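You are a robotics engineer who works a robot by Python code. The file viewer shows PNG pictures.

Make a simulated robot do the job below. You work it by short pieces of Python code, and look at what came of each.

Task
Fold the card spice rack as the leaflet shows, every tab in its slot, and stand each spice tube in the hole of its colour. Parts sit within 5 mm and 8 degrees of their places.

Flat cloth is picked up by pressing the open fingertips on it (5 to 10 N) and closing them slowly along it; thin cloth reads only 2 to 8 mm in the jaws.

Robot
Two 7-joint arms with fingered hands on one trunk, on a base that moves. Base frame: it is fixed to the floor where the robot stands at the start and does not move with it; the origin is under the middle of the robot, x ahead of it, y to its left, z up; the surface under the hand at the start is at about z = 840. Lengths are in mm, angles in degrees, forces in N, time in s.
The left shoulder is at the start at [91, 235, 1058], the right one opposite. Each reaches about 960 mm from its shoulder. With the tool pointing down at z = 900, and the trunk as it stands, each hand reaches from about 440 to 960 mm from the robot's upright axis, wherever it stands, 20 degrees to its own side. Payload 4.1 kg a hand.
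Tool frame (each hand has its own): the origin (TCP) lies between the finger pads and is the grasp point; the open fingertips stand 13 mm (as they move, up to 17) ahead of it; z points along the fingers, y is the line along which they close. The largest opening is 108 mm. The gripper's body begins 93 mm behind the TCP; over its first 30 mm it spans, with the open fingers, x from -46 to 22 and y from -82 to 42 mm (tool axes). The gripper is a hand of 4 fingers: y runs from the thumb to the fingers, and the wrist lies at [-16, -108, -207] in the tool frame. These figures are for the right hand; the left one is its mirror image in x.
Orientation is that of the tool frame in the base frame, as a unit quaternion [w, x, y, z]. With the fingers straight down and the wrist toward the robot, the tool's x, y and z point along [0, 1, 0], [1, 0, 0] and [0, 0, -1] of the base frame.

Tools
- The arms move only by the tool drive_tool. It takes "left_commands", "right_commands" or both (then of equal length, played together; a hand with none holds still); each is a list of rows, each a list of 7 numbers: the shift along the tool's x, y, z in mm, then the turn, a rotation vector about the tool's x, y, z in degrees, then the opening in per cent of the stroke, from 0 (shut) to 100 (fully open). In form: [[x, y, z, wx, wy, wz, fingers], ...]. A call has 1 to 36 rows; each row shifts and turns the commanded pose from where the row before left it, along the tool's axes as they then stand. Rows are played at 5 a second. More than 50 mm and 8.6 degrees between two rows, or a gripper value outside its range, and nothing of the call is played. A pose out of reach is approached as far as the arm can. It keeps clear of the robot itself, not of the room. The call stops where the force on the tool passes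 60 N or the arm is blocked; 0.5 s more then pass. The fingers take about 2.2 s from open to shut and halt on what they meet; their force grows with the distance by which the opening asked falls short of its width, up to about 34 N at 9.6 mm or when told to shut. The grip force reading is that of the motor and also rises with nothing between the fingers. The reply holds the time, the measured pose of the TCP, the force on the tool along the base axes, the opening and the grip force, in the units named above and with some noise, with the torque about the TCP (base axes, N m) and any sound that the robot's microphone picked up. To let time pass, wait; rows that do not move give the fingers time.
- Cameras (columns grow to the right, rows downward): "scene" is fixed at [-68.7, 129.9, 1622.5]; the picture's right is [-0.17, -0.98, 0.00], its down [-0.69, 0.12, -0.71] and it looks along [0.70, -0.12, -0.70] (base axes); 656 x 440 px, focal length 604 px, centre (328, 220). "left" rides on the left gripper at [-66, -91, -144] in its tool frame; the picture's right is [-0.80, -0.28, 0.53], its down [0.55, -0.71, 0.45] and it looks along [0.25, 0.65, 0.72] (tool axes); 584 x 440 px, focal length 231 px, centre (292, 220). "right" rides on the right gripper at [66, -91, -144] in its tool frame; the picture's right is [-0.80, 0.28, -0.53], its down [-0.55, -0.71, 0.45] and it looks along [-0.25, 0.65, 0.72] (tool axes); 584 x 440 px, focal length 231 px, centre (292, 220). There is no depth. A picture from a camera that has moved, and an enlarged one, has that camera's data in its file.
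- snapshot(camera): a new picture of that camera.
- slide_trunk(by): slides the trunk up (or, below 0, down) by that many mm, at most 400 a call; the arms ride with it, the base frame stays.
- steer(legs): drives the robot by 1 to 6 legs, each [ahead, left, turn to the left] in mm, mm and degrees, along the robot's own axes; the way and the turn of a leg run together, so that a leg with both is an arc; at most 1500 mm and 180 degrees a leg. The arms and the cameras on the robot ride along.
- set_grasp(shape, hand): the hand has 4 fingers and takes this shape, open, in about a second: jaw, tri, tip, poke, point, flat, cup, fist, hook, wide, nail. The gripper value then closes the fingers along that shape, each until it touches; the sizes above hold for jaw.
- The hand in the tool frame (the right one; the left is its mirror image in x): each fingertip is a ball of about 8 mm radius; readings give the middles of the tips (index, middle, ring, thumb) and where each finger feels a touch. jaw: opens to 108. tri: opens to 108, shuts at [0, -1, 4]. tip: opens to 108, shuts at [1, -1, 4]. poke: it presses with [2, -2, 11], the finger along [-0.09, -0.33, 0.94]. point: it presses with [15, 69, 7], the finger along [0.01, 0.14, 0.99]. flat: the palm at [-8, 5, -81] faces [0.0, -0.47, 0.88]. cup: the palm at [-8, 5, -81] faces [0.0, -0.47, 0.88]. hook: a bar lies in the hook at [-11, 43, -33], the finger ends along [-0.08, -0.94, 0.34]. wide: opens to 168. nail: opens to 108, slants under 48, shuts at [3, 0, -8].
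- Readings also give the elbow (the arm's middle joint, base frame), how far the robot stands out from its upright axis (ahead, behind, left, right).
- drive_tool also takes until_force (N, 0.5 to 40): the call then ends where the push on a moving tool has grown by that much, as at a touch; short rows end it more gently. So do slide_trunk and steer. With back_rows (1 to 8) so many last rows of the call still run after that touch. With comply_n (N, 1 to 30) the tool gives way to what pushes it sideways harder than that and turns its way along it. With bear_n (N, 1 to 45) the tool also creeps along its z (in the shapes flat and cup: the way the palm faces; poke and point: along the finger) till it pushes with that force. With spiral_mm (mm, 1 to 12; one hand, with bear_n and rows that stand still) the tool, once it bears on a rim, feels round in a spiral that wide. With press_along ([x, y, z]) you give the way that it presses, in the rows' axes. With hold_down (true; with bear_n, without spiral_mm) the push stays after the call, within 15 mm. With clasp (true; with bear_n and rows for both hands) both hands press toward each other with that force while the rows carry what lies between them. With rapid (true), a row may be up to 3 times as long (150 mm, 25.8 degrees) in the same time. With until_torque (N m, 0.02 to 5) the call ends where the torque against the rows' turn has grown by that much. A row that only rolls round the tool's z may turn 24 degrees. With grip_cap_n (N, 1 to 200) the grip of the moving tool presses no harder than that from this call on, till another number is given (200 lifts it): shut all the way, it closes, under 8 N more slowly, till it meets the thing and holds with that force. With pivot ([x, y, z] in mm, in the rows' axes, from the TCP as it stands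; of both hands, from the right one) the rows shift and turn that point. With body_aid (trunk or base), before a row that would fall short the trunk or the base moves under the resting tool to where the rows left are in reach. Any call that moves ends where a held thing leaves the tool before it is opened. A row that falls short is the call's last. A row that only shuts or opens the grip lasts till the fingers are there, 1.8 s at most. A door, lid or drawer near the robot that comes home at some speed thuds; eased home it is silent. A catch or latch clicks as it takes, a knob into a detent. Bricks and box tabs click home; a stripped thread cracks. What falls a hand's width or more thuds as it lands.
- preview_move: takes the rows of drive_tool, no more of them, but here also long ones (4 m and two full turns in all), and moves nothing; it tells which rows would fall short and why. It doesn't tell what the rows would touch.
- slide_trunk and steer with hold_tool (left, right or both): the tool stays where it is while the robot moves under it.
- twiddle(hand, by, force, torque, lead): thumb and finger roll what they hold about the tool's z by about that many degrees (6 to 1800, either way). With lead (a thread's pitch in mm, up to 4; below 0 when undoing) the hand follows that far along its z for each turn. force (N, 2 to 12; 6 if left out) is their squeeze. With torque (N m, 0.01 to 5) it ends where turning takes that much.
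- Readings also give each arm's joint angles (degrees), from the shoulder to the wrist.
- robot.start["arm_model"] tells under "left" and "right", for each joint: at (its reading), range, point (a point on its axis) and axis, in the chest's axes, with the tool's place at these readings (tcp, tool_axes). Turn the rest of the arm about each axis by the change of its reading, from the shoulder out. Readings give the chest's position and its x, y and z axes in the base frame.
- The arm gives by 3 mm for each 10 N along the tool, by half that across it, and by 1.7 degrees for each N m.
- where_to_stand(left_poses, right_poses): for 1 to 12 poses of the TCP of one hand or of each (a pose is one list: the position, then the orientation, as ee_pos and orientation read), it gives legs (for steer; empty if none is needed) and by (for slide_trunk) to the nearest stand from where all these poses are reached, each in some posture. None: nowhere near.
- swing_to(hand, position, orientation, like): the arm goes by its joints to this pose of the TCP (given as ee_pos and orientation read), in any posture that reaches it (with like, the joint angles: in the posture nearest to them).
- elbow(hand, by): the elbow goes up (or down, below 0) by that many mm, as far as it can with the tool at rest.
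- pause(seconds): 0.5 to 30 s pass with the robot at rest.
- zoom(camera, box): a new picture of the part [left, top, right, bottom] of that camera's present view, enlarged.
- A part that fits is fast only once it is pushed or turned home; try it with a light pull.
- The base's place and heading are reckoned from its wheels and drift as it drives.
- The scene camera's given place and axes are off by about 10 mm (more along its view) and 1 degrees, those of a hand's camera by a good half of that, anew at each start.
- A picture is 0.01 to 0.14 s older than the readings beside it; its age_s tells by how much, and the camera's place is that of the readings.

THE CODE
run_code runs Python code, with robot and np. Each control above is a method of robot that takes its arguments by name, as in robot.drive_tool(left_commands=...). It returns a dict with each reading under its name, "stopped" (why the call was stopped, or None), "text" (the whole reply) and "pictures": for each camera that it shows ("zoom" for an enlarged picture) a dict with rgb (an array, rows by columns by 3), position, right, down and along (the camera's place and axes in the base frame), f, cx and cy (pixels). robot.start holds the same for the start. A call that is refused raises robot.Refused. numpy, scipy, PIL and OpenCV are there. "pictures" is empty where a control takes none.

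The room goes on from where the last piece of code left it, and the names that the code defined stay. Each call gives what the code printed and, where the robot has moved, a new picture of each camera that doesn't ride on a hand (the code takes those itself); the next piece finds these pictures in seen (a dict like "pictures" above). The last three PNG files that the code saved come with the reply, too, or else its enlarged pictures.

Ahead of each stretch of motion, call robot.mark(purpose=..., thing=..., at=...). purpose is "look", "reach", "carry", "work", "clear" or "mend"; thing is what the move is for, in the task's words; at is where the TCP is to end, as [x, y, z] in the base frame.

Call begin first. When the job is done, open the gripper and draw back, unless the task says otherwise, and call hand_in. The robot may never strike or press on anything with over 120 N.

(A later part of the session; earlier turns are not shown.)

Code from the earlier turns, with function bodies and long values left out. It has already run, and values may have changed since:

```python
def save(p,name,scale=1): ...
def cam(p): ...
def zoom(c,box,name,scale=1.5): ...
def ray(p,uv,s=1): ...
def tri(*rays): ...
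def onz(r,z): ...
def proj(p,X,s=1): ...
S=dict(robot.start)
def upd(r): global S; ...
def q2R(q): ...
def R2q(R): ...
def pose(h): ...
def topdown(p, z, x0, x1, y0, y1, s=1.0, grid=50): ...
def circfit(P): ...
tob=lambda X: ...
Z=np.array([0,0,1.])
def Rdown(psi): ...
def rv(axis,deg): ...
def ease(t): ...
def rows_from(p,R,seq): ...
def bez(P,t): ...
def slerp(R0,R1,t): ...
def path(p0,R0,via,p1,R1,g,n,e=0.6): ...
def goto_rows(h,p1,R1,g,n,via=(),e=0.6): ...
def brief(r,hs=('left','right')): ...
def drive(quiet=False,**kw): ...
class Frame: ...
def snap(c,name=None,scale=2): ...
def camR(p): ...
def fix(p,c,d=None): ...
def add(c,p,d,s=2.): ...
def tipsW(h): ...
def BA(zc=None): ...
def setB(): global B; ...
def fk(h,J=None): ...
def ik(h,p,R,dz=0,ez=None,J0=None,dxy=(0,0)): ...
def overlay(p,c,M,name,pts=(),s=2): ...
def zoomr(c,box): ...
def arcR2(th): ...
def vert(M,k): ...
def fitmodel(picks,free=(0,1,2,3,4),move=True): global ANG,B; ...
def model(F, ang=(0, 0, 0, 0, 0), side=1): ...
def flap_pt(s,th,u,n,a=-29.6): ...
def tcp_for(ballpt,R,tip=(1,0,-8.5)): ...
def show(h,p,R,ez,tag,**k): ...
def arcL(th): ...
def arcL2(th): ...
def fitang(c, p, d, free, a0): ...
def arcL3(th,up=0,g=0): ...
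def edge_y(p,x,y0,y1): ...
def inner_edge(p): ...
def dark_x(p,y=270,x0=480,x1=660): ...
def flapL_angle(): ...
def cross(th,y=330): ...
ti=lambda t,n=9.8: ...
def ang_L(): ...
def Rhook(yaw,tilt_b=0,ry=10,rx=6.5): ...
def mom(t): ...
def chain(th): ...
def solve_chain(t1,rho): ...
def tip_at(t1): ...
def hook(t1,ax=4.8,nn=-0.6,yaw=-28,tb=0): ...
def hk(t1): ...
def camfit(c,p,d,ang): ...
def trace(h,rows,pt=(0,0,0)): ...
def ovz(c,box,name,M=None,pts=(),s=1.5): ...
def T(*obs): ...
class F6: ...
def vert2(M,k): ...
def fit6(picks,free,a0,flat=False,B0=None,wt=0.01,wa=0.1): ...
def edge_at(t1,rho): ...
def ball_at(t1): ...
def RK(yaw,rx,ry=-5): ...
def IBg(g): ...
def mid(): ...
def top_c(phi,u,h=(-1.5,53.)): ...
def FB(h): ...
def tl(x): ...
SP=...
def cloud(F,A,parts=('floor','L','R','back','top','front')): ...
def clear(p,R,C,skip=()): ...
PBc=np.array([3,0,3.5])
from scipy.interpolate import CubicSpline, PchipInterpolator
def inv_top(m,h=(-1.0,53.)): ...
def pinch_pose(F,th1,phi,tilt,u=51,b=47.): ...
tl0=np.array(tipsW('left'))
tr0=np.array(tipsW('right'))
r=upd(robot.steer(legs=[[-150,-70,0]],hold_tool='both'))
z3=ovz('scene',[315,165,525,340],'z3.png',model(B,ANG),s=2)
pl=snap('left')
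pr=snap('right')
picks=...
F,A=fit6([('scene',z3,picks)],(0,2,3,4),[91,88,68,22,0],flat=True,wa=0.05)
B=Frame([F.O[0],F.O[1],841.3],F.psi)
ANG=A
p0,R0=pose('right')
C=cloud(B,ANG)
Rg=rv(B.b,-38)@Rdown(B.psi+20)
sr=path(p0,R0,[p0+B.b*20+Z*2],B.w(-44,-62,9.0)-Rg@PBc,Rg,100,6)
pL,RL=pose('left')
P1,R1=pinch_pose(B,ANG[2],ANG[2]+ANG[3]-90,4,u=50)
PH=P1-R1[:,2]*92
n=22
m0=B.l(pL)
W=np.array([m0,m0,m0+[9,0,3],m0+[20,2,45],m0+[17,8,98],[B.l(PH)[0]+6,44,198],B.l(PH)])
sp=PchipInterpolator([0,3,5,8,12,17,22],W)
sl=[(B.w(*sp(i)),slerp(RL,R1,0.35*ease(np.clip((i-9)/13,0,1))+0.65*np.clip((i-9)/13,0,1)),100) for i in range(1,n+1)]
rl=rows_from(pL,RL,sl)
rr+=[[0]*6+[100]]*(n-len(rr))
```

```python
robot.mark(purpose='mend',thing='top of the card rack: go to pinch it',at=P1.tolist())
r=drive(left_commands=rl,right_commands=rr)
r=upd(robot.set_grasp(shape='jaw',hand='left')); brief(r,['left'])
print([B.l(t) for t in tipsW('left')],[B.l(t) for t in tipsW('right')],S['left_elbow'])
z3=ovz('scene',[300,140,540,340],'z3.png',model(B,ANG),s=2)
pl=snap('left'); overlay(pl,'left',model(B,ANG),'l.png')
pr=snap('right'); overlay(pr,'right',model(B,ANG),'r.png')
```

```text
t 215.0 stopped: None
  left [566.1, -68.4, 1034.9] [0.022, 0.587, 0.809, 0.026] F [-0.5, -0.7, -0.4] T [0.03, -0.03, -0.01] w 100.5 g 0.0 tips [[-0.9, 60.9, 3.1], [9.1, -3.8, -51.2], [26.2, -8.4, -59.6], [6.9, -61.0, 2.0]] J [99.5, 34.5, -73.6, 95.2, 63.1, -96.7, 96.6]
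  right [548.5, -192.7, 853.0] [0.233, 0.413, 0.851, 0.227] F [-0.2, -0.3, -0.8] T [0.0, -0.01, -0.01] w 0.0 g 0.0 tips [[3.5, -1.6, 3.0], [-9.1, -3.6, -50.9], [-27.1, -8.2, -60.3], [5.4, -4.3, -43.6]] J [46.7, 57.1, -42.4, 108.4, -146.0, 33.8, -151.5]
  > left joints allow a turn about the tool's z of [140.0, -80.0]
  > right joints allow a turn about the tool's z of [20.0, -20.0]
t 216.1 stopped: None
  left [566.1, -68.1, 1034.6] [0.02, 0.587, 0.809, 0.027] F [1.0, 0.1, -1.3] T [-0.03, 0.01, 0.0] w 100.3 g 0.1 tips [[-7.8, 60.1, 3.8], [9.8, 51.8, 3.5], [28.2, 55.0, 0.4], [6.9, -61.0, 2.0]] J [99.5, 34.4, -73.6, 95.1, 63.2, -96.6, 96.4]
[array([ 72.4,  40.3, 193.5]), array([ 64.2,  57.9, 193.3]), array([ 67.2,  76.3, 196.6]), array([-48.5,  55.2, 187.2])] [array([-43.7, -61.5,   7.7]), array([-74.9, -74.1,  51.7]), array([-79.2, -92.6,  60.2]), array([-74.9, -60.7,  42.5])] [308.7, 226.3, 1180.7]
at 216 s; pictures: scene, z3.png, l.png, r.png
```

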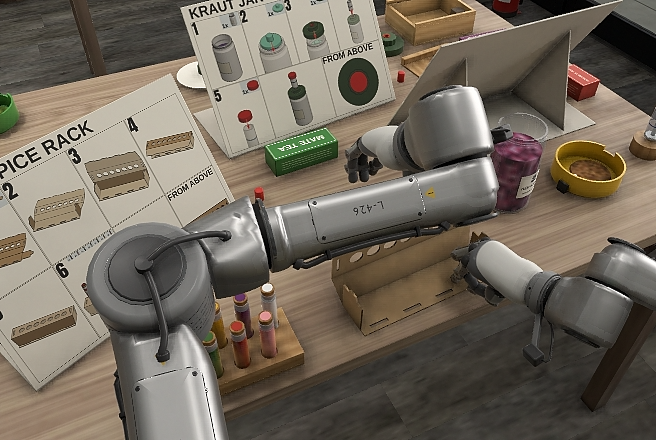

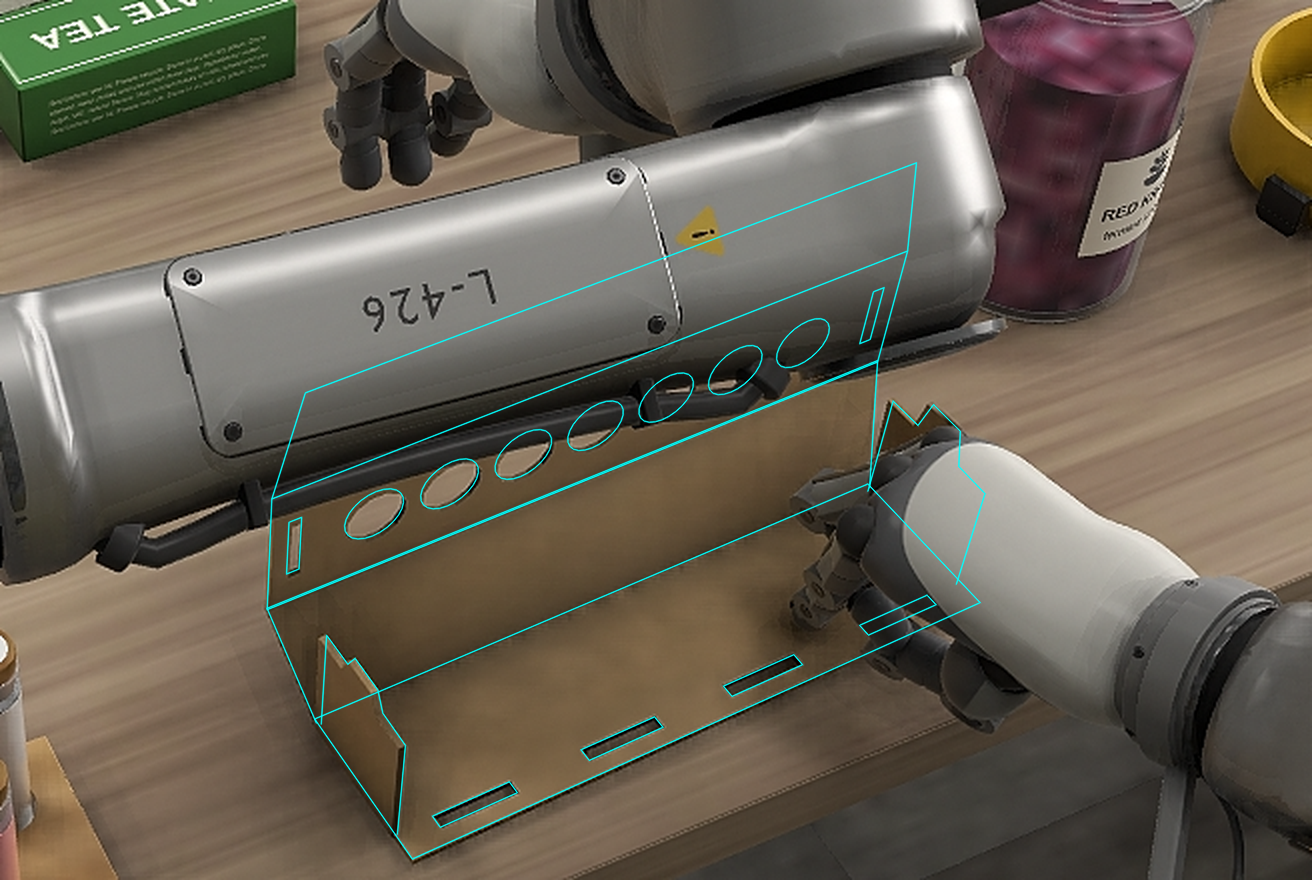

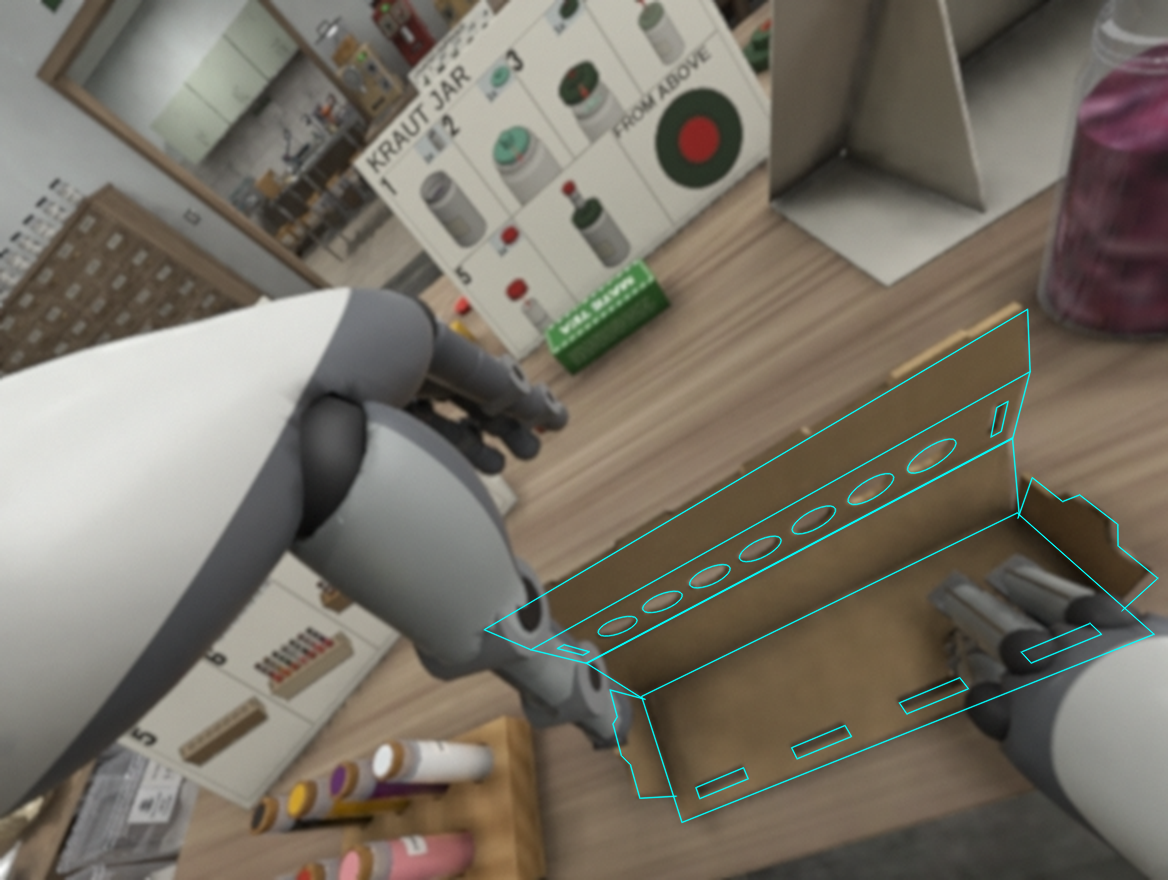

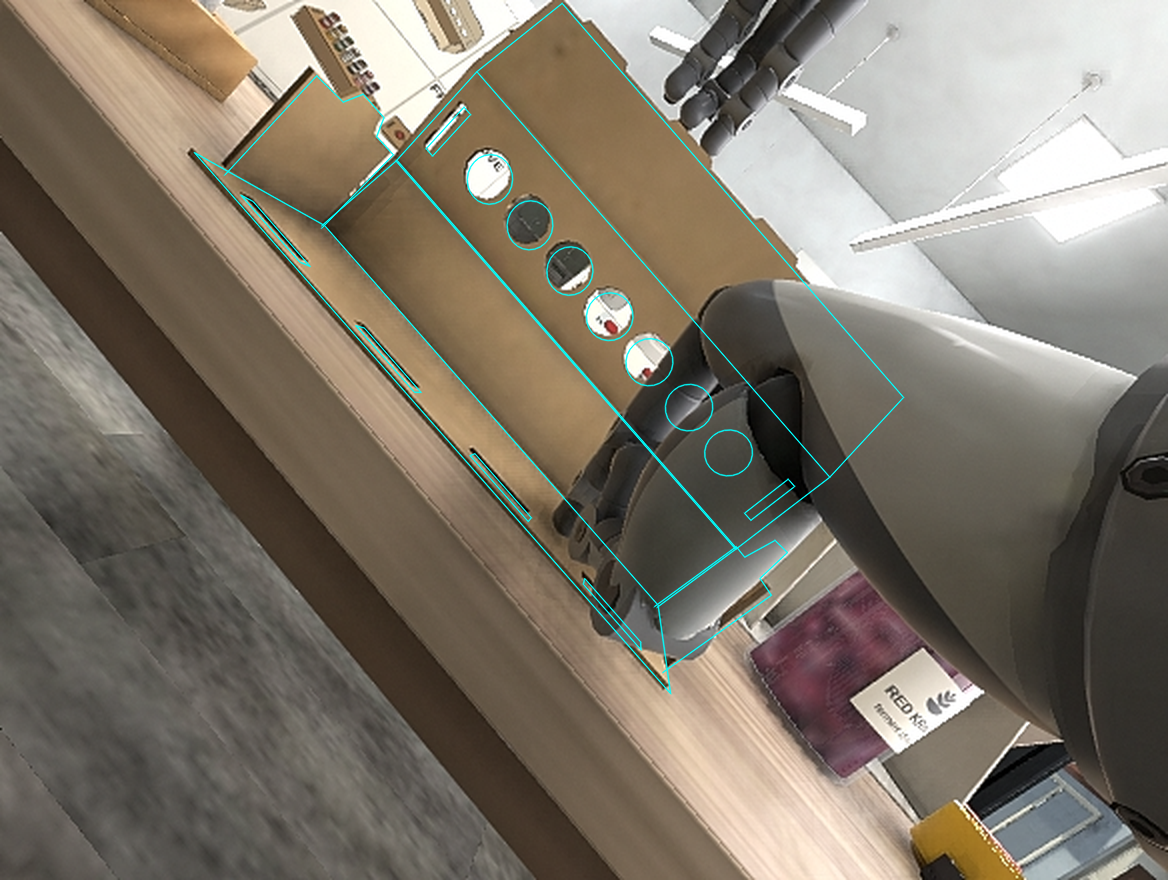

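```python
rl=goto_rows('left',P1,R1,lambda t:100-72*t,10)
robot.mark(purpose='reach',thing='top of the card rack',at=P1.tolist())
r=drive(left_commands=rl+[[0]*6+[0]]*3,grip_cap_n=28)
print([B.l(t) for t in tipsW('left')],[B.l(t) for t in tipsW('right')],S['left_elbow'])
z3=ovz('scene',[300,140,540,340],'z3.png',model(B,ANG),s=2)
pl=snap('left'); overlay(pl,'left',model(B,ANG),'l.png')
pr=snap('right'); overlay(pr,'right',model(B,ANG),'r.png')
```

```text
t 220.9 stopped: None
  left [572.1, -68.5, 943.6] [0.021, 0.585, 0.81, 0.027] F [0.0, -0.8, -0.2] T [-0.04, 0.01, -0.04] w 0.3 g 27.9 tips [[-7.4, 4.4, 4.1], [12.1, 2.6, 4.2], [27.7, 0.8, 0.4], [-0.9, -8.9, 2.1]] J [91.8, 32.6, -77.5, 96.9, 55.1, -93.3, 100.8]
  > left_mean force [-0.07, 0.35, 0.2]
  > left_touch [[-6.1, 0.7, 3.1], [10.8, -2.2, 2.4], [27.1, -5.3, -1.3], [0.7, -4.1, 2.8]]
  > right_mean force [0.16, 0.02, 0.02]
  > left joints allow a turn about the tool's z of [150.0, -90.0]
[array([22.5, 38.5, 98.5]), array([20.7, 58. , 98.3]), array([ 18.6,  73.6, 101.9]), array([ 9.1, 45. , 99.6])] [array([-42.5, -61.8,   9.2]), array([-74.9, -74.4,  51.8]), array([-79.1, -93. ,  60.2]), array([-74.9, -61. ,  42.7])] [318.8, 229.6, 1125.8]
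at 221 s; pictures: scene, z3.png, l.png, r.png
```

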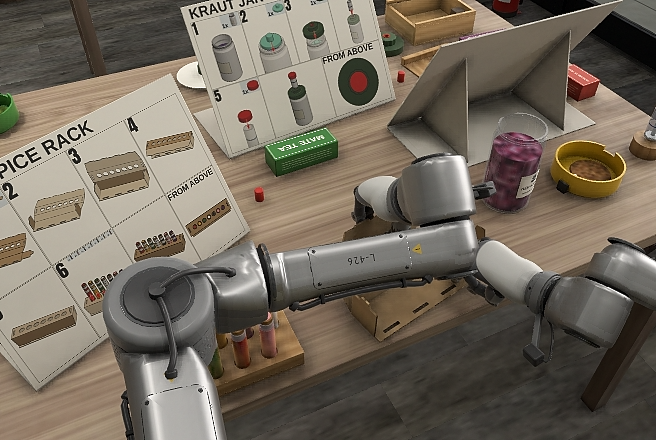

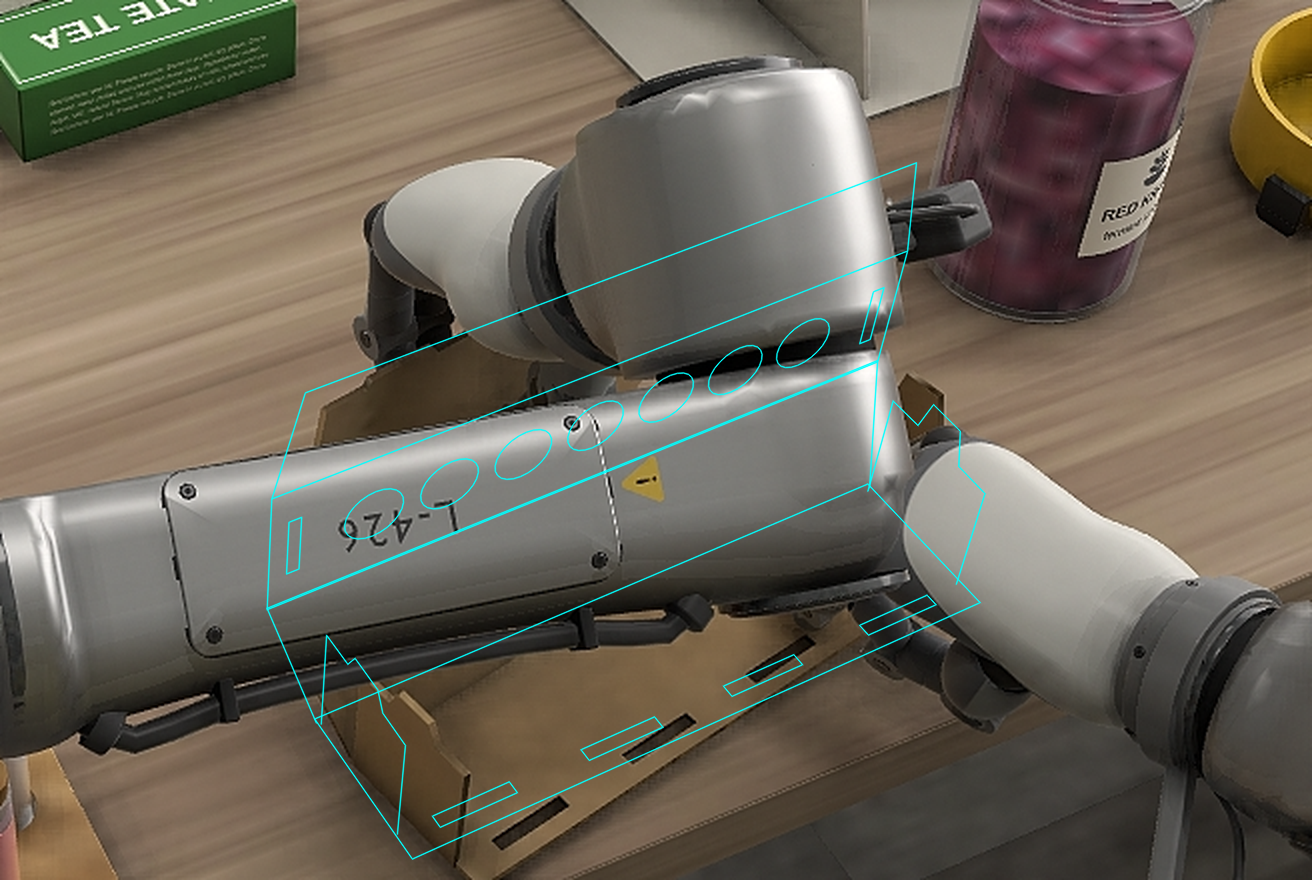

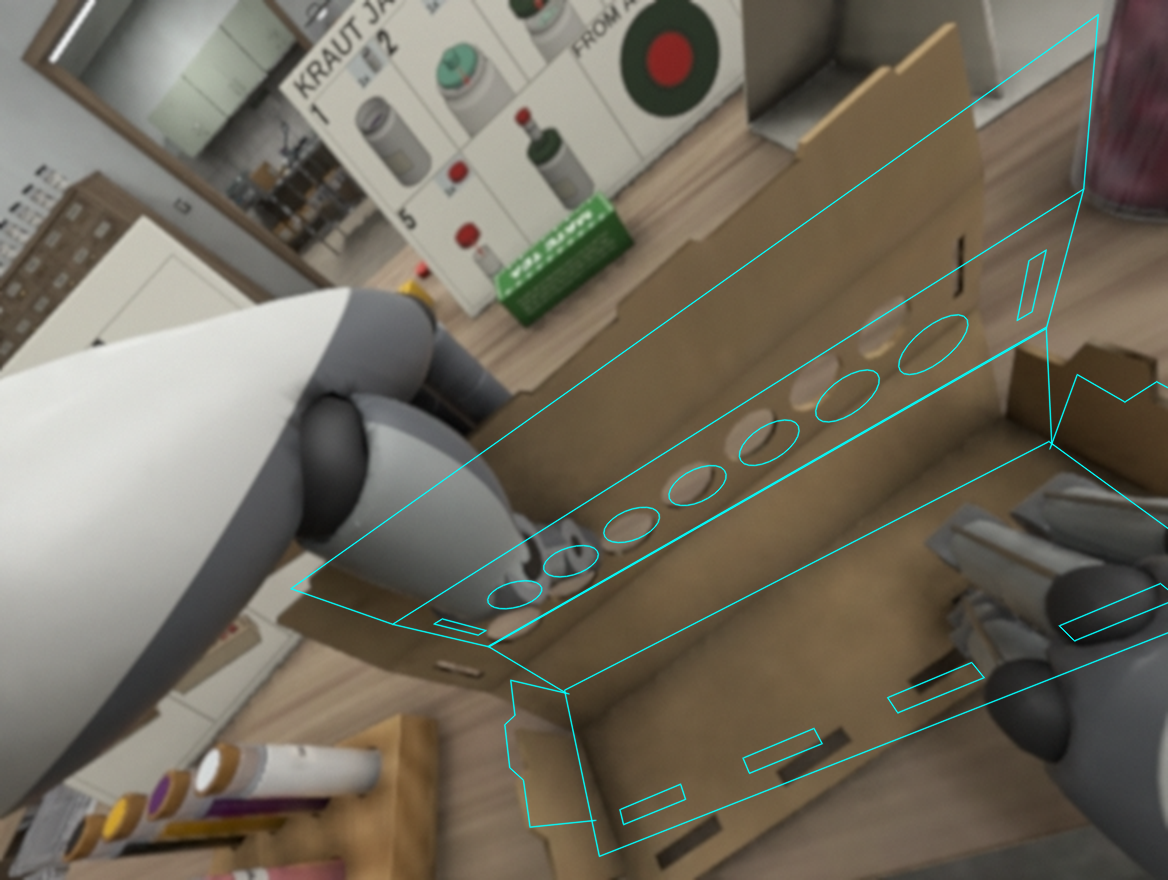

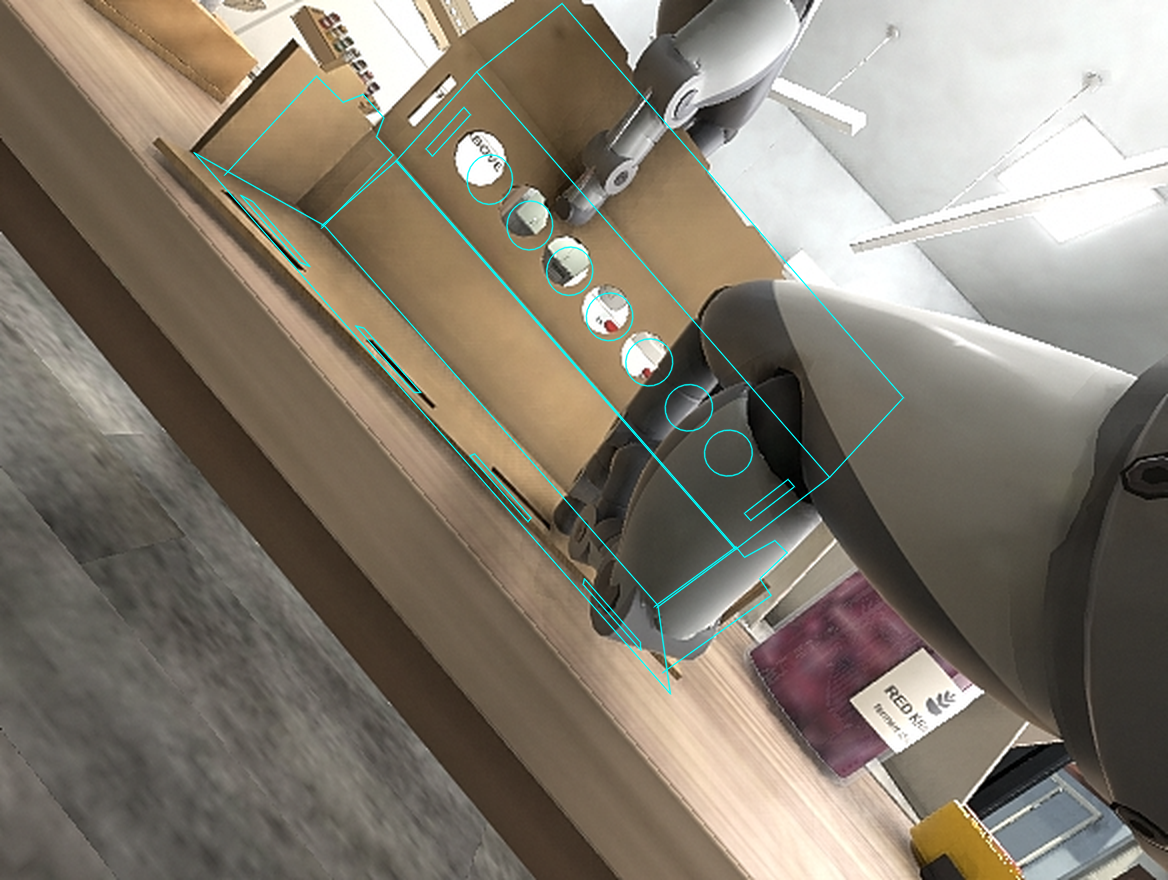

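```python
F,A=fit6([('right',pr,{'H0':(480,158),'H1':(524,210),'H2':(566,262),'H3':(606,310),'H4':(644,356),'FL':(160,138),'FR':(683,673),'Lon':(300,48)}),
          ('left',pl,{'H6':(882,329),'H5':(814,382),'H4':(749,434),'H3':(687,484),'H2':(629,533),'FEr':(955,30),'FEl':(279,620),'Rof':(1017,349),'s00':(656,858),'s02':(722,827),'s10':(777,772),'s12':(851,740)}),
          ('scene',z3,{'s00':(493,838),'s02':(570,806),'s10':(622,754),'s12':(696,723),'Lon':(470,773),'Lof':(405,690)})],(0,2,3,4),[91,88,67,25,2],wa=0.05,B0=Frame([565,-118,841.3],28))
M=model(F,A); overlay(pl,'left',M,'l.png'); overlay(pr,'right',M,'r.png')
print([F.l(t) for t in tipsW('left')],[F.l(t) for t in tipsW('right')]); print([F.l(X) for X in M['top']])
print(clear(*pose('right'),cloud(F,A)))
```

```text
O [ 568.3 -117.3  844.9] psi,pitch,roll [28.7  2.7  1. ] ang [ 93.   88.   57.6  35.8 -12.3] res [  0.9   0.5   0.8   1.5   0.5   0.9   0.2   1.1  -0.1   1.1  -0.1   2.   -2.6   2.5   0.7   1.2  -0.5  -0.3   0.1   0.3   0.4   0.6   0.3   0.9  -0.5   1.   -2.1  -0.3
  -2.5   2.5   2.   -3.1  -0.7   1.7   1.2   3.1  -0.4   0.9   1.    0.5  -0.7   0.9  -0.6  -0.2  -0.9  -0.3  -1.2  -1.1   3.8   0.9 -10.3  -6.8]
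[array([34.5, 34.6, 92.8]), array([36.3, 54.1, 92.1]), array([37.2, 69.9, 95.4]), array([22.6, 43.4, 94.3])] [array([-51.8, -53.7,   9.1]), array([-83.9, -59.4,  53.4]), array([-91.1, -76.7,  62.5]), array([-81.9, -46.4,  43.9])]
[array([ 26.7, 135.4,  44.7]), array([ 23.1, 135.3, 104.5]), array([  23.1, -135.3,  104.5]), array([  26.7, -135.4,   44.7]), array([ 26.7, 135.4,  44.7])]
ball:-3 table ball:2
at 221 s; pictures: l.png, r.png
```

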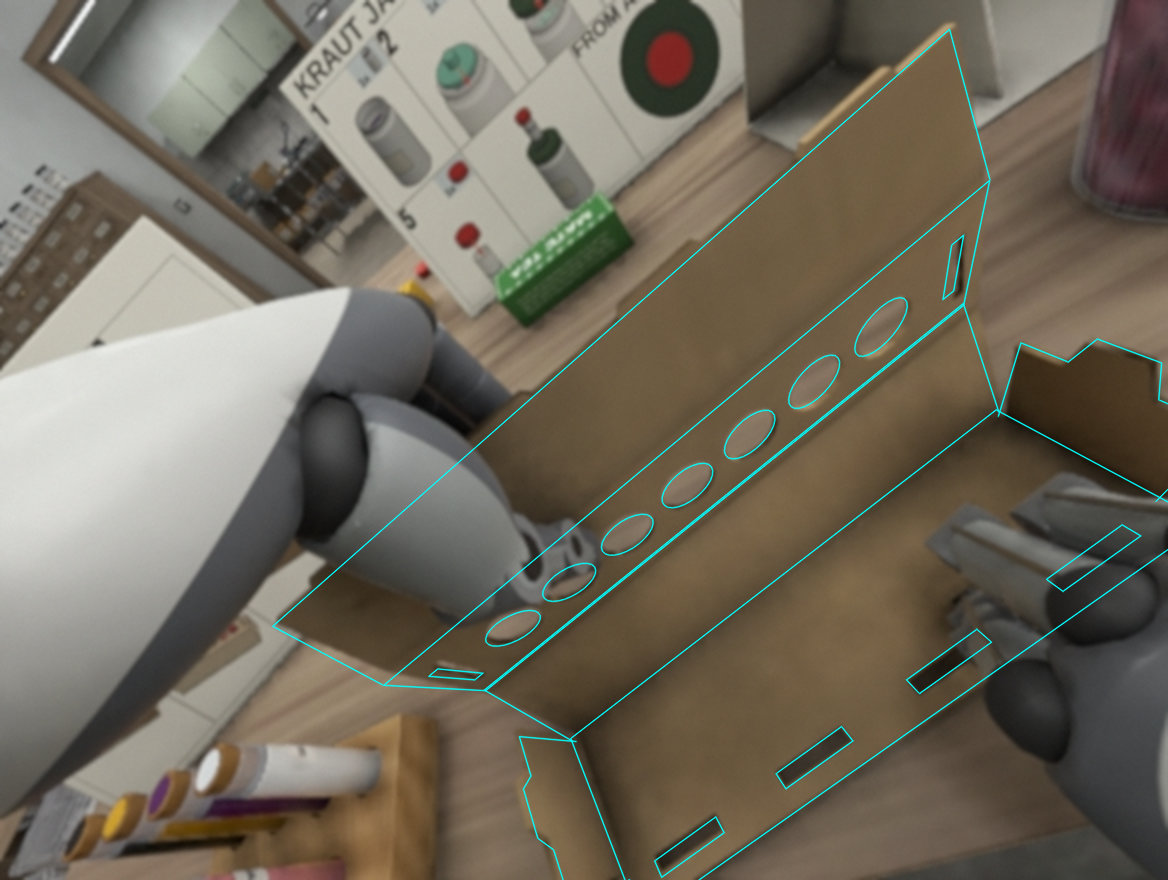

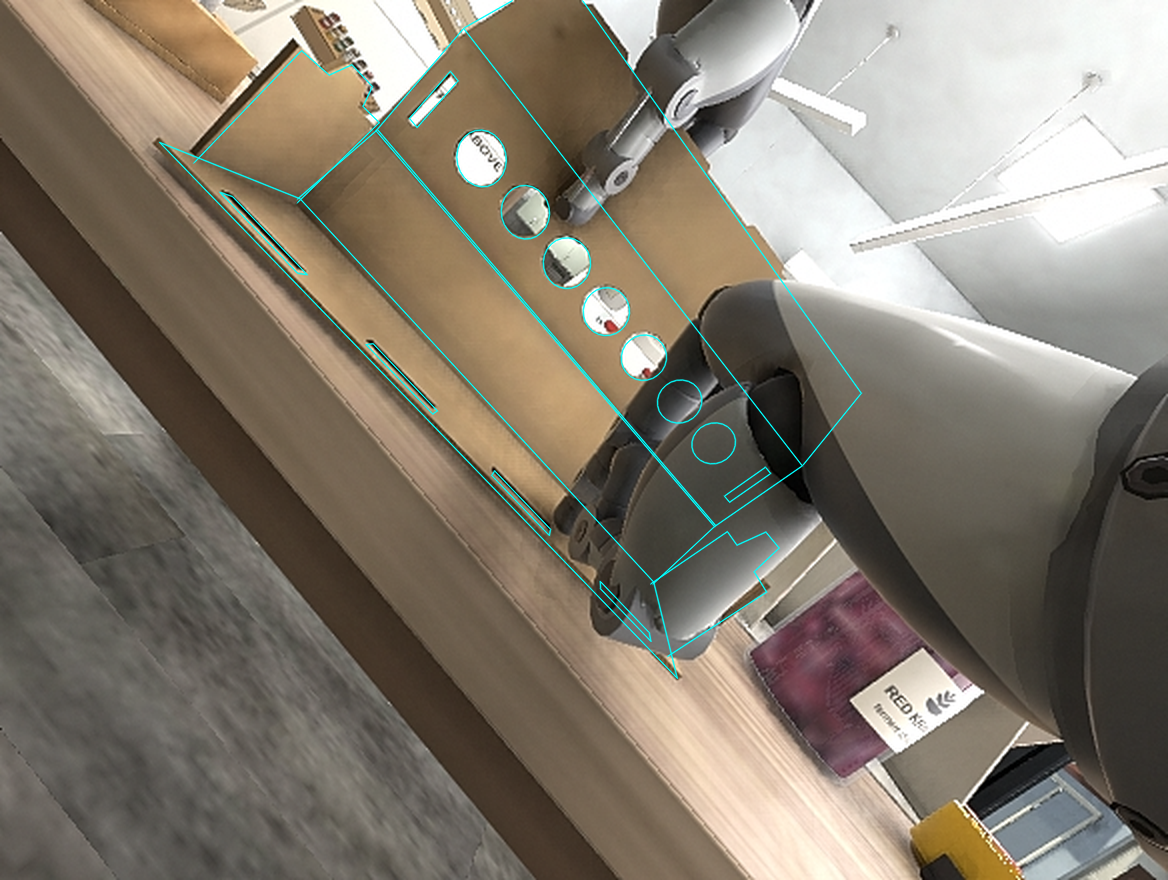

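```python
pL,RL=pose('left'); CP=np.array([1.,-2.8,3.])
Bs=Frame([568.3,-117.3,841.3],28.7); c0=Bs.l(pL+RL@CP); print('pinch',c0)
Rrel=(rv(Bs.b,-2)@rv(Z,Bs.psi)).T@RL
UP=50.0; bP=c0[1]
def hand_at(F,th1,phi,lag=0,dz=0,u=None):
    u=UP if u is None else u
    f=np.radians(phi); h=np.array([52.5*np.cos(np.radians(th1)),0.5+52.5*np.sin(np.radians(th1))]); c=h+u*np.array([-np.sin(f),np.cos(f)])
    R=rv(F.b,-(phi-lag))@rv(Z,F.psi)@Rrel; return F.w(c[0],bP,c[1]+dz)-R@CP,R
print(hand_at(Bs,67,2)[0]-pL)
off0=pL-hand_at(Bs,67,2)[0]
Bt=Frame([630,-92,841.3],12.0); B2=Frame([623,-93.5,841.3],12.0)
sl=[];st=[];n=26
for i in range(1,n+1):
    t=ease(np.clip((i-3)/11,0,1)); s=np.clip((i-12)/14,0,1); s=0.6*ease(s)+0.4*s
    O=Bs.O+(Bt.O-Bs.O)*t+(B2.O-Bt.O)*np.clip((s-0.6)/0.4,0,1); Fi=Frame(O,Bs.psi+(Bt.psi-Bs.psi)*t)
    phi=2+45*s; th1=np.interp(s,[0,0.3,0.8,1],[67,70,88,91])
    p,R=hand_at(Fi,th1,phi,4*s,dz=1.0*np.sin(np.pi*t)); sl.append((p+off0*(1-t),R,0)); st.append((Fi,[91,88,th1,phi+90-th1,0]))
Rn=rv(B2.a,30)@rv(B2.b,-38)@Rdown(B2.psi+10)
p0,R0=pose('right'); q0=B2.l(p0+R0@PBc); print(q0)
W=np.array([q0,q0+[-2,-1,7],q0+[-25,-8,13],q0+[-45,-25,18],[-132,-140,30],[-105,-170,33],[-72,-166,33],[-56,-152,33]])
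sp=PchipInterpolator([0,1.5,4,7,11,16,21,26],W)
sr=[]
for i in range(1,n+1):
    R=slerp(R0,Rn,ease(np.clip((i-5)/14,0,1))); sr.append((B2.w(*sp(i))-R@PBc,R,100))
for (p,R,g),(Fi,a),(pl_,Rl_,_) in zip(sr,st,sl):
    d=min(np.linalg.norm(pl_+Rl_@(np.array(c)*[-1,1,1])-(p+R@np.array(c2)))-r1-r2 for c,r1 in SP.values() for c2,r2 in SP.values())
    print(B2.l(p+R@PBc),clear(p,R,cloud(Fi,a)),'hands',round(d),pl_)
rr=rows_from(p0,R0,sr); rl=rows_from(pL,RL,sl); print(robot.preview_move(left_commands=rl,right_commands=rr)['text'])
```

```text
pinch [24.4 42.4 99.1]
[-4.9 -2.7 -0.3]
[-92.5 -78.2   8.5]
[-93.5 -78.7  13.6] ball:2 table ball:7 hands 82 [572.1 -68.5 943.6]
[-97.  -79.9  17. ] ball:6 table ball:10 hands 82 [572.1 -68.5 943.6]
[-107.1  -82.6   19.5] ball:8 table ball:12 hands 87 [572.1 -68.5 943.6]
[-117.5  -86.2   21.5] ball:12 table ball:15 hands 94 [573.7 -68.  943.7]
[-126.1  -90.7   23.4] ball:21 table ball:16 hands 97 [578.2 -66.5 943.8]
[-134.   -96.5   25.2] ball:33 table ball:18 hands 102 [584.9 -64.4 944.1]
[-137.5 -103.2   26.5] ball:43 table ball:20 hands 110 [593.2 -61.8 944.3]
[-137.  -111.4   27.6] ball:49 table ball:21 hands 120 [602.4 -59.  944.4]
[-135.8 -121.4   28.5] ball:55 table ball:21 hands 132 [612.  -56.1 944.4]
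[-134.1 -131.4   29.3] mp:56 table ball:22 hands 144 [621.2 -53.4 944.2]
[-132. -140.   30.] mp:59 table ball:23 hands 156 [629.4 -51.1 943.9]
[-128.8 -147.8   30.8] mp:62 table ball:24 hands 167 [636.1 -49.2 943.6]
[-123.8 -155.8   31.6] ball:64 table ball:25 hands 175 [638.7 -48.4 943.5]
[-117.8 -163.    32.3] ball:64 table ball:25 hands 179 [637.7 -48.5 943.5]
[-111.3 -168.1   32.8] ball:62 table ball:26 hands 182 [634.5 -49.1 943.5]
[-105. -170.   33.] ball:60 table ball:26 hands 181 [630.8 -49.9 943.3]
[ -98.5 -169.8   33. ] ball:55 table ball:26 hands 180 [626.3 -50.9 943. ]
[ -91.2 -169.2   33. ] ball:50 table ball:26 hands 173 [620.1 -52.2 942.8]
[ -83.9 -168.3   33. ] ball:44 table ball:26 hands 157 [613.7 -53.6 942.3]
[ -77.2 -167.2   33. ] ball:39 table ball:26 hands 143 [607.3 -54.9 941.3]
[ -72. -166.   33.] ball:35 table ball:26 hands 130 [599.8 -56.5 940. ]
[ -67.8 -164.4   33. ] ball:31 table ball:26 hands 119 [592.7 -58.  938.4]
[ -64. -162.   33.] ball:27 table ball:26 hands 110 [587.2 -59.2 936.6]
[ -60.6 -159.1   33. ] ball:23 table ball:26 hands 103 [583.  -60.1 934.9]
[ -57.9 -155.7   33. ] ball:19 table ball:26 hands 97 [579.8 -60.8 933.4]
[ -56. -152.   33.] ball:16 table ball:26 hands 92 [577.5 -61.3 932.4]
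every row is in reach
left fingertips at the last pose, as now bent (base frame): [[585.0, -66.0, 933.0], [583.0, -48.0, 933.0], [577.0, -32.0, 937.0], [573.0, -60.0, 925.0]]
right fingertips at the last pose, as now bent (base frame): [[598.0, -254.0, 875.0], [570.0, -293.0, 905.0], [568.0, -312.0, 902.0], [569.0, -276.0, 906.0]]
at 221 s; pictures: scene
```

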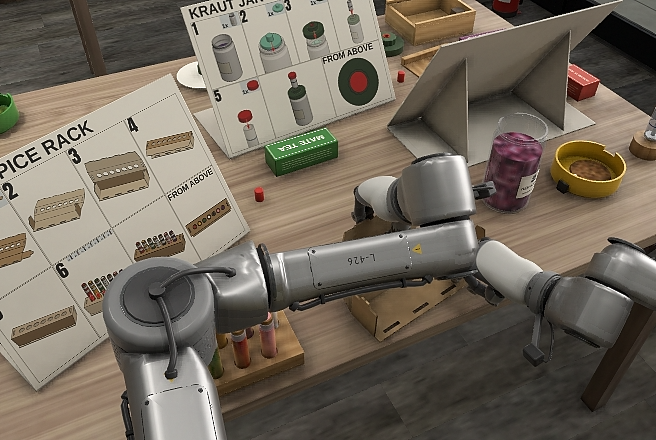

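```python
W=np.array([q0,q0+[-2,-1,7],q0+[-14,-7,13],[-114,-108,25],[-110,-142,31],[-88,-162,33],[-60,-156,33]])
sp=PchipInterpolator([0,1.5,4,9,14,20,26],W)
sr=[]
for i in range(1,n+1):
    R=slerp(R0,Rn,ease(np.clip((i-5)/16,0,1))); sr.append((B2.w(*sp(i))-R@PBc,R,100))
print([clear(p,R,cloud(Fi,a)).split()[0] for (p,R,g),(Fi,a) in zip(sr,st)])
rr=rows_from(p0,R0,sr)
robot.mark(purpose='mend',thing='card rack: slide it back from the table edge',at=sl[13][0].tolist())
r=drive(left_commands=rl[:14],right_commands=rr[:14])
print(S['left_elbow'],S['right_elbow'])
Fi,a=st[13]
z3=ovz('scene',[270,140,510,340],'z3.png',model(Fi,a),s=2)
pl=snap('left'); overlay(pl,'left',model(Fi,a),'l.png')
pr=snap('right'); overlay(pr,'right',model(Fi,a),'r.png')
```

```text
['ball:2', 'ball:6', 'ball:8', 'ball:10', 'ball:12', 'ball:15', 'ball:21', 'ball:27', 'ball:33', 'ball:38', 'mp:39', 'mp:42', 'mp:46', 'ball:49', 'ball:49', 'ball:49', 'ball:48', 'ball:47', 'ball:45', 'ball:42', 'ball:38', 'ball:34', 'ball:31', 'ball:27', 'ball:23', 'ball:20']
t 224.3 stopped: None
  left [638.3, -47.5, 942.6] [0.044, 0.695, 0.716, 0.051] F [0.3, 0.3, -0.6] T [-0.08, 0.0, -0.02] w 0.3 g 28.8 tips [[-8.3, 5.4, 4.5], [10.0, 2.9, 3.3], [26.0, 0.2, 0.0], [-0.9, -8.9, 2.1]] J [89.4, 35.8, -77.8, 89.4, 50.6, -75.1, 80.2]
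  right [542.2, -259.4, 875.1] [0.126, 0.521, 0.778, 0.329] F [-0.1, -0.7, 0.2] T [0.0, -0.03, 0.0] w 0.0 g 0.2 tips [[3.1, -1.0, 2.9], [-9.1, -3.6, -50.9], [-27.1, -8.2, -60.3], [5.4, -4.3, -43.6]] J [36.6, 62.9, -31.7, 108.2, -139.7, 27.0, -138.1]
  > left_touch [[-8.7, 1.0, 3.3], [9.4, -1.9, 2.7], [26.5, -5.8, -0.7], [0.2, -4.8, 3.1]]
  > left joints allow a turn about the tool's z of [110.0, -80.0]
  > right joints allow a turn about the tool's z of [360.0, -10.0]
[313.6, 254.6, 1112.0] [126.6, -619.0, 944.7]
at 224 s; pictures: scene, z3.png, l.png, r.png
```

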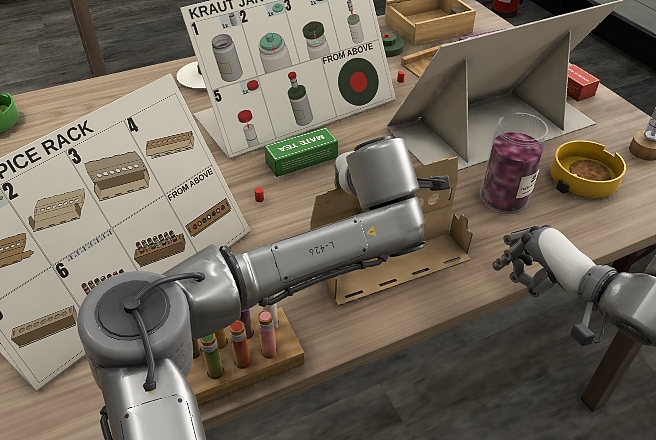

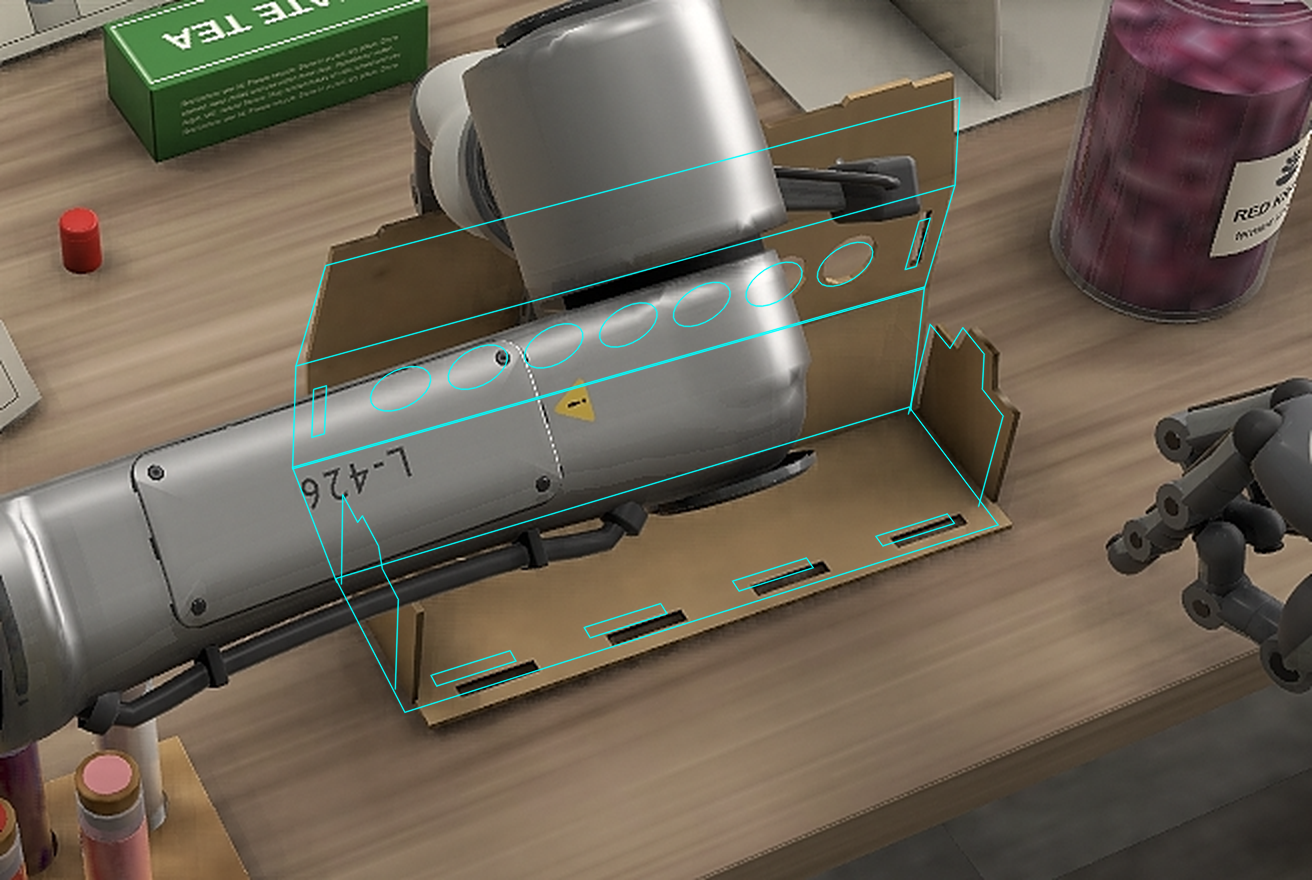

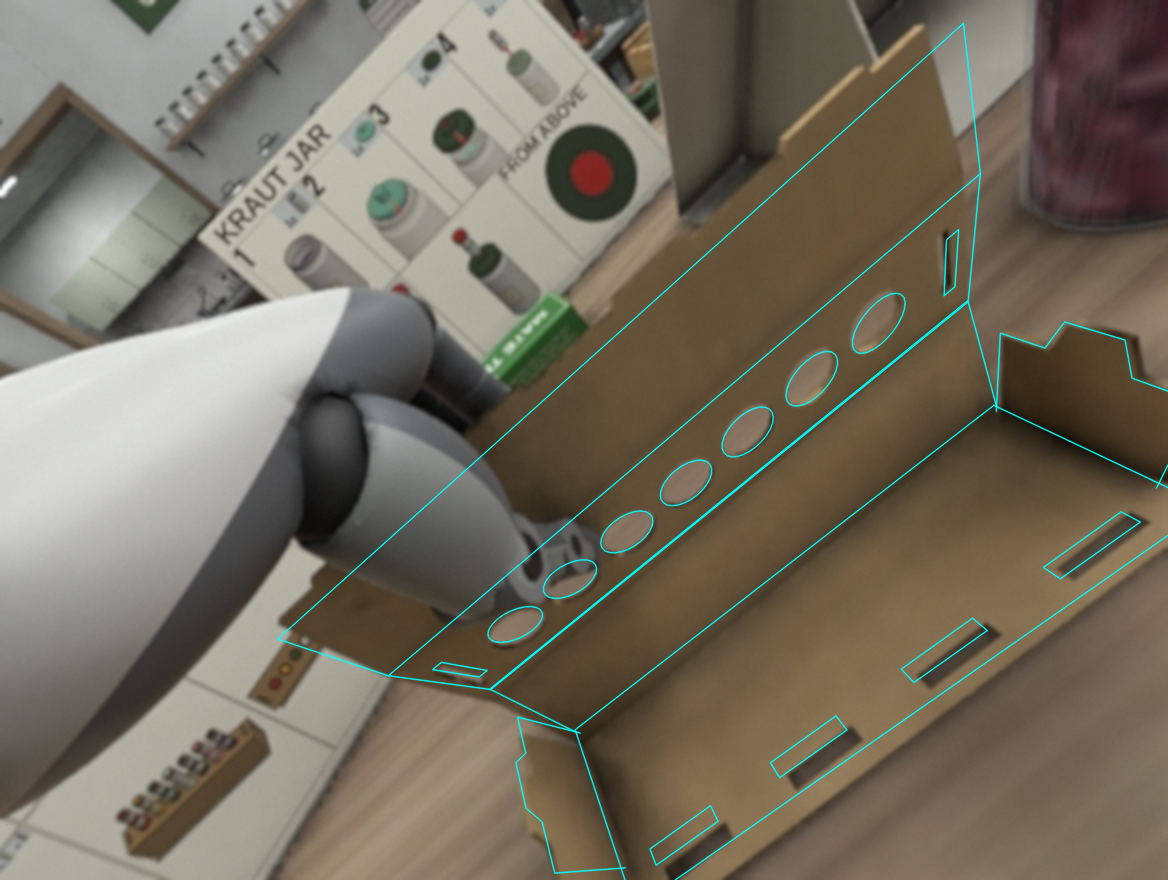

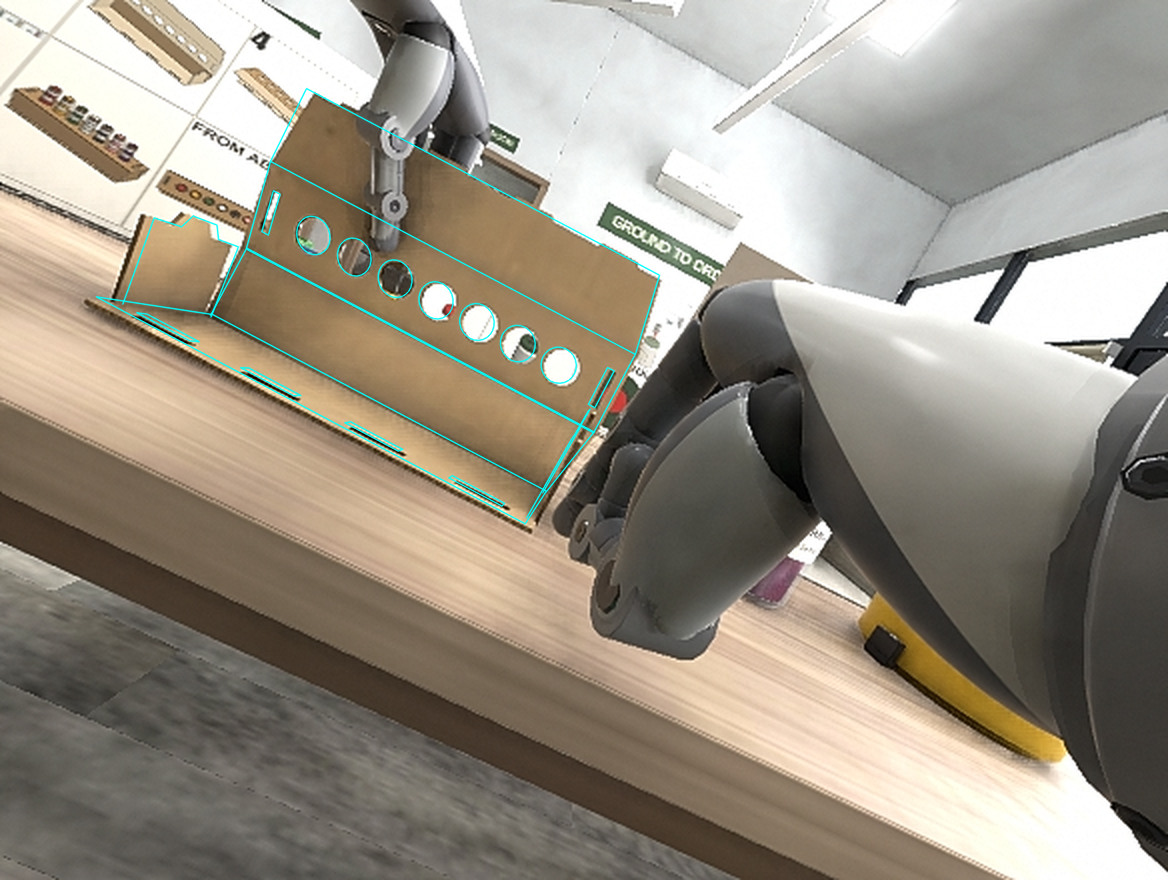

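```python
robot.mark(purpose='work',thing='top of the card rack: fold it down toward the end tabs',at=sl[-1][0].tolist())
r=drive(left_commands=rl[14:]+[[0]*7]*2,right_commands=rr[14:]+[[0]*6+[100]]*2)
print(S['left_elbow'],S['right_elbow'])
Fi,a=st[-1]
z3=ovz('scene',[270,140,510,340],'z3.png',model(Fi,a),s=2)
pl=snap('left'); overlay(pl,'left',model(Fi,a),'l.png')
pr=snap('right'); overlay(pr,'right',model(Fi,a),'r.png')
```

```text
t 227.6 stopped: None
  left [577.5, -61.0, 934.3] [0.22, 0.646, 0.66, 0.314] F [-0.4, 1.5, 4.0] T [0.0, -0.04, 0.04] w 0.3 g 27.9 tips [[-7.0, 5.7, 4.2], [10.2, 2.4, 2.8], [28.0, 0.7, -0.4], [-1.0, -8.7, 2.1]] J [83.2, 35.4, -92.1, 108.8, 1.5, -92.7, 103.1]
  right [593.3, -262.0, 875.6] [0.047, 0.58, 0.711, 0.394] F [-0.5, -0.3, -0.8] T [0.0, 0.01, 0.03] w 0.0 g 0.0 tips [[3.1, -1.0, 2.9], [-9.1, -3.6, -50.9], [-27.1, -8.2, -60.3], [5.4, -4.3, -43.6]] J [37.6, 57.1, -29.9, 97.8, -136.1, 23.6, -132.8]
  > left_mean force [0.42, 0.57, 3.76]
  > left_touch [[-8.0, 2.2, 4.4], [9.4, -2.4, 3.1], [27.3, -6.3, -1.0], [0.2, -3.7, 1.4]]
  > right_mean force [-0.5, 0.35, 0.01]
  > left joints allow a turn about the tool's z of [110.0, -60.0]
  > right joints allow a turn about the tool's z of [360.0, -10.0]
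[314.2, 264.6, 1057.3] [143.8, -594.8, 918.3]
at 228 s; pictures: scene, z3.png, l.png, r.png
```

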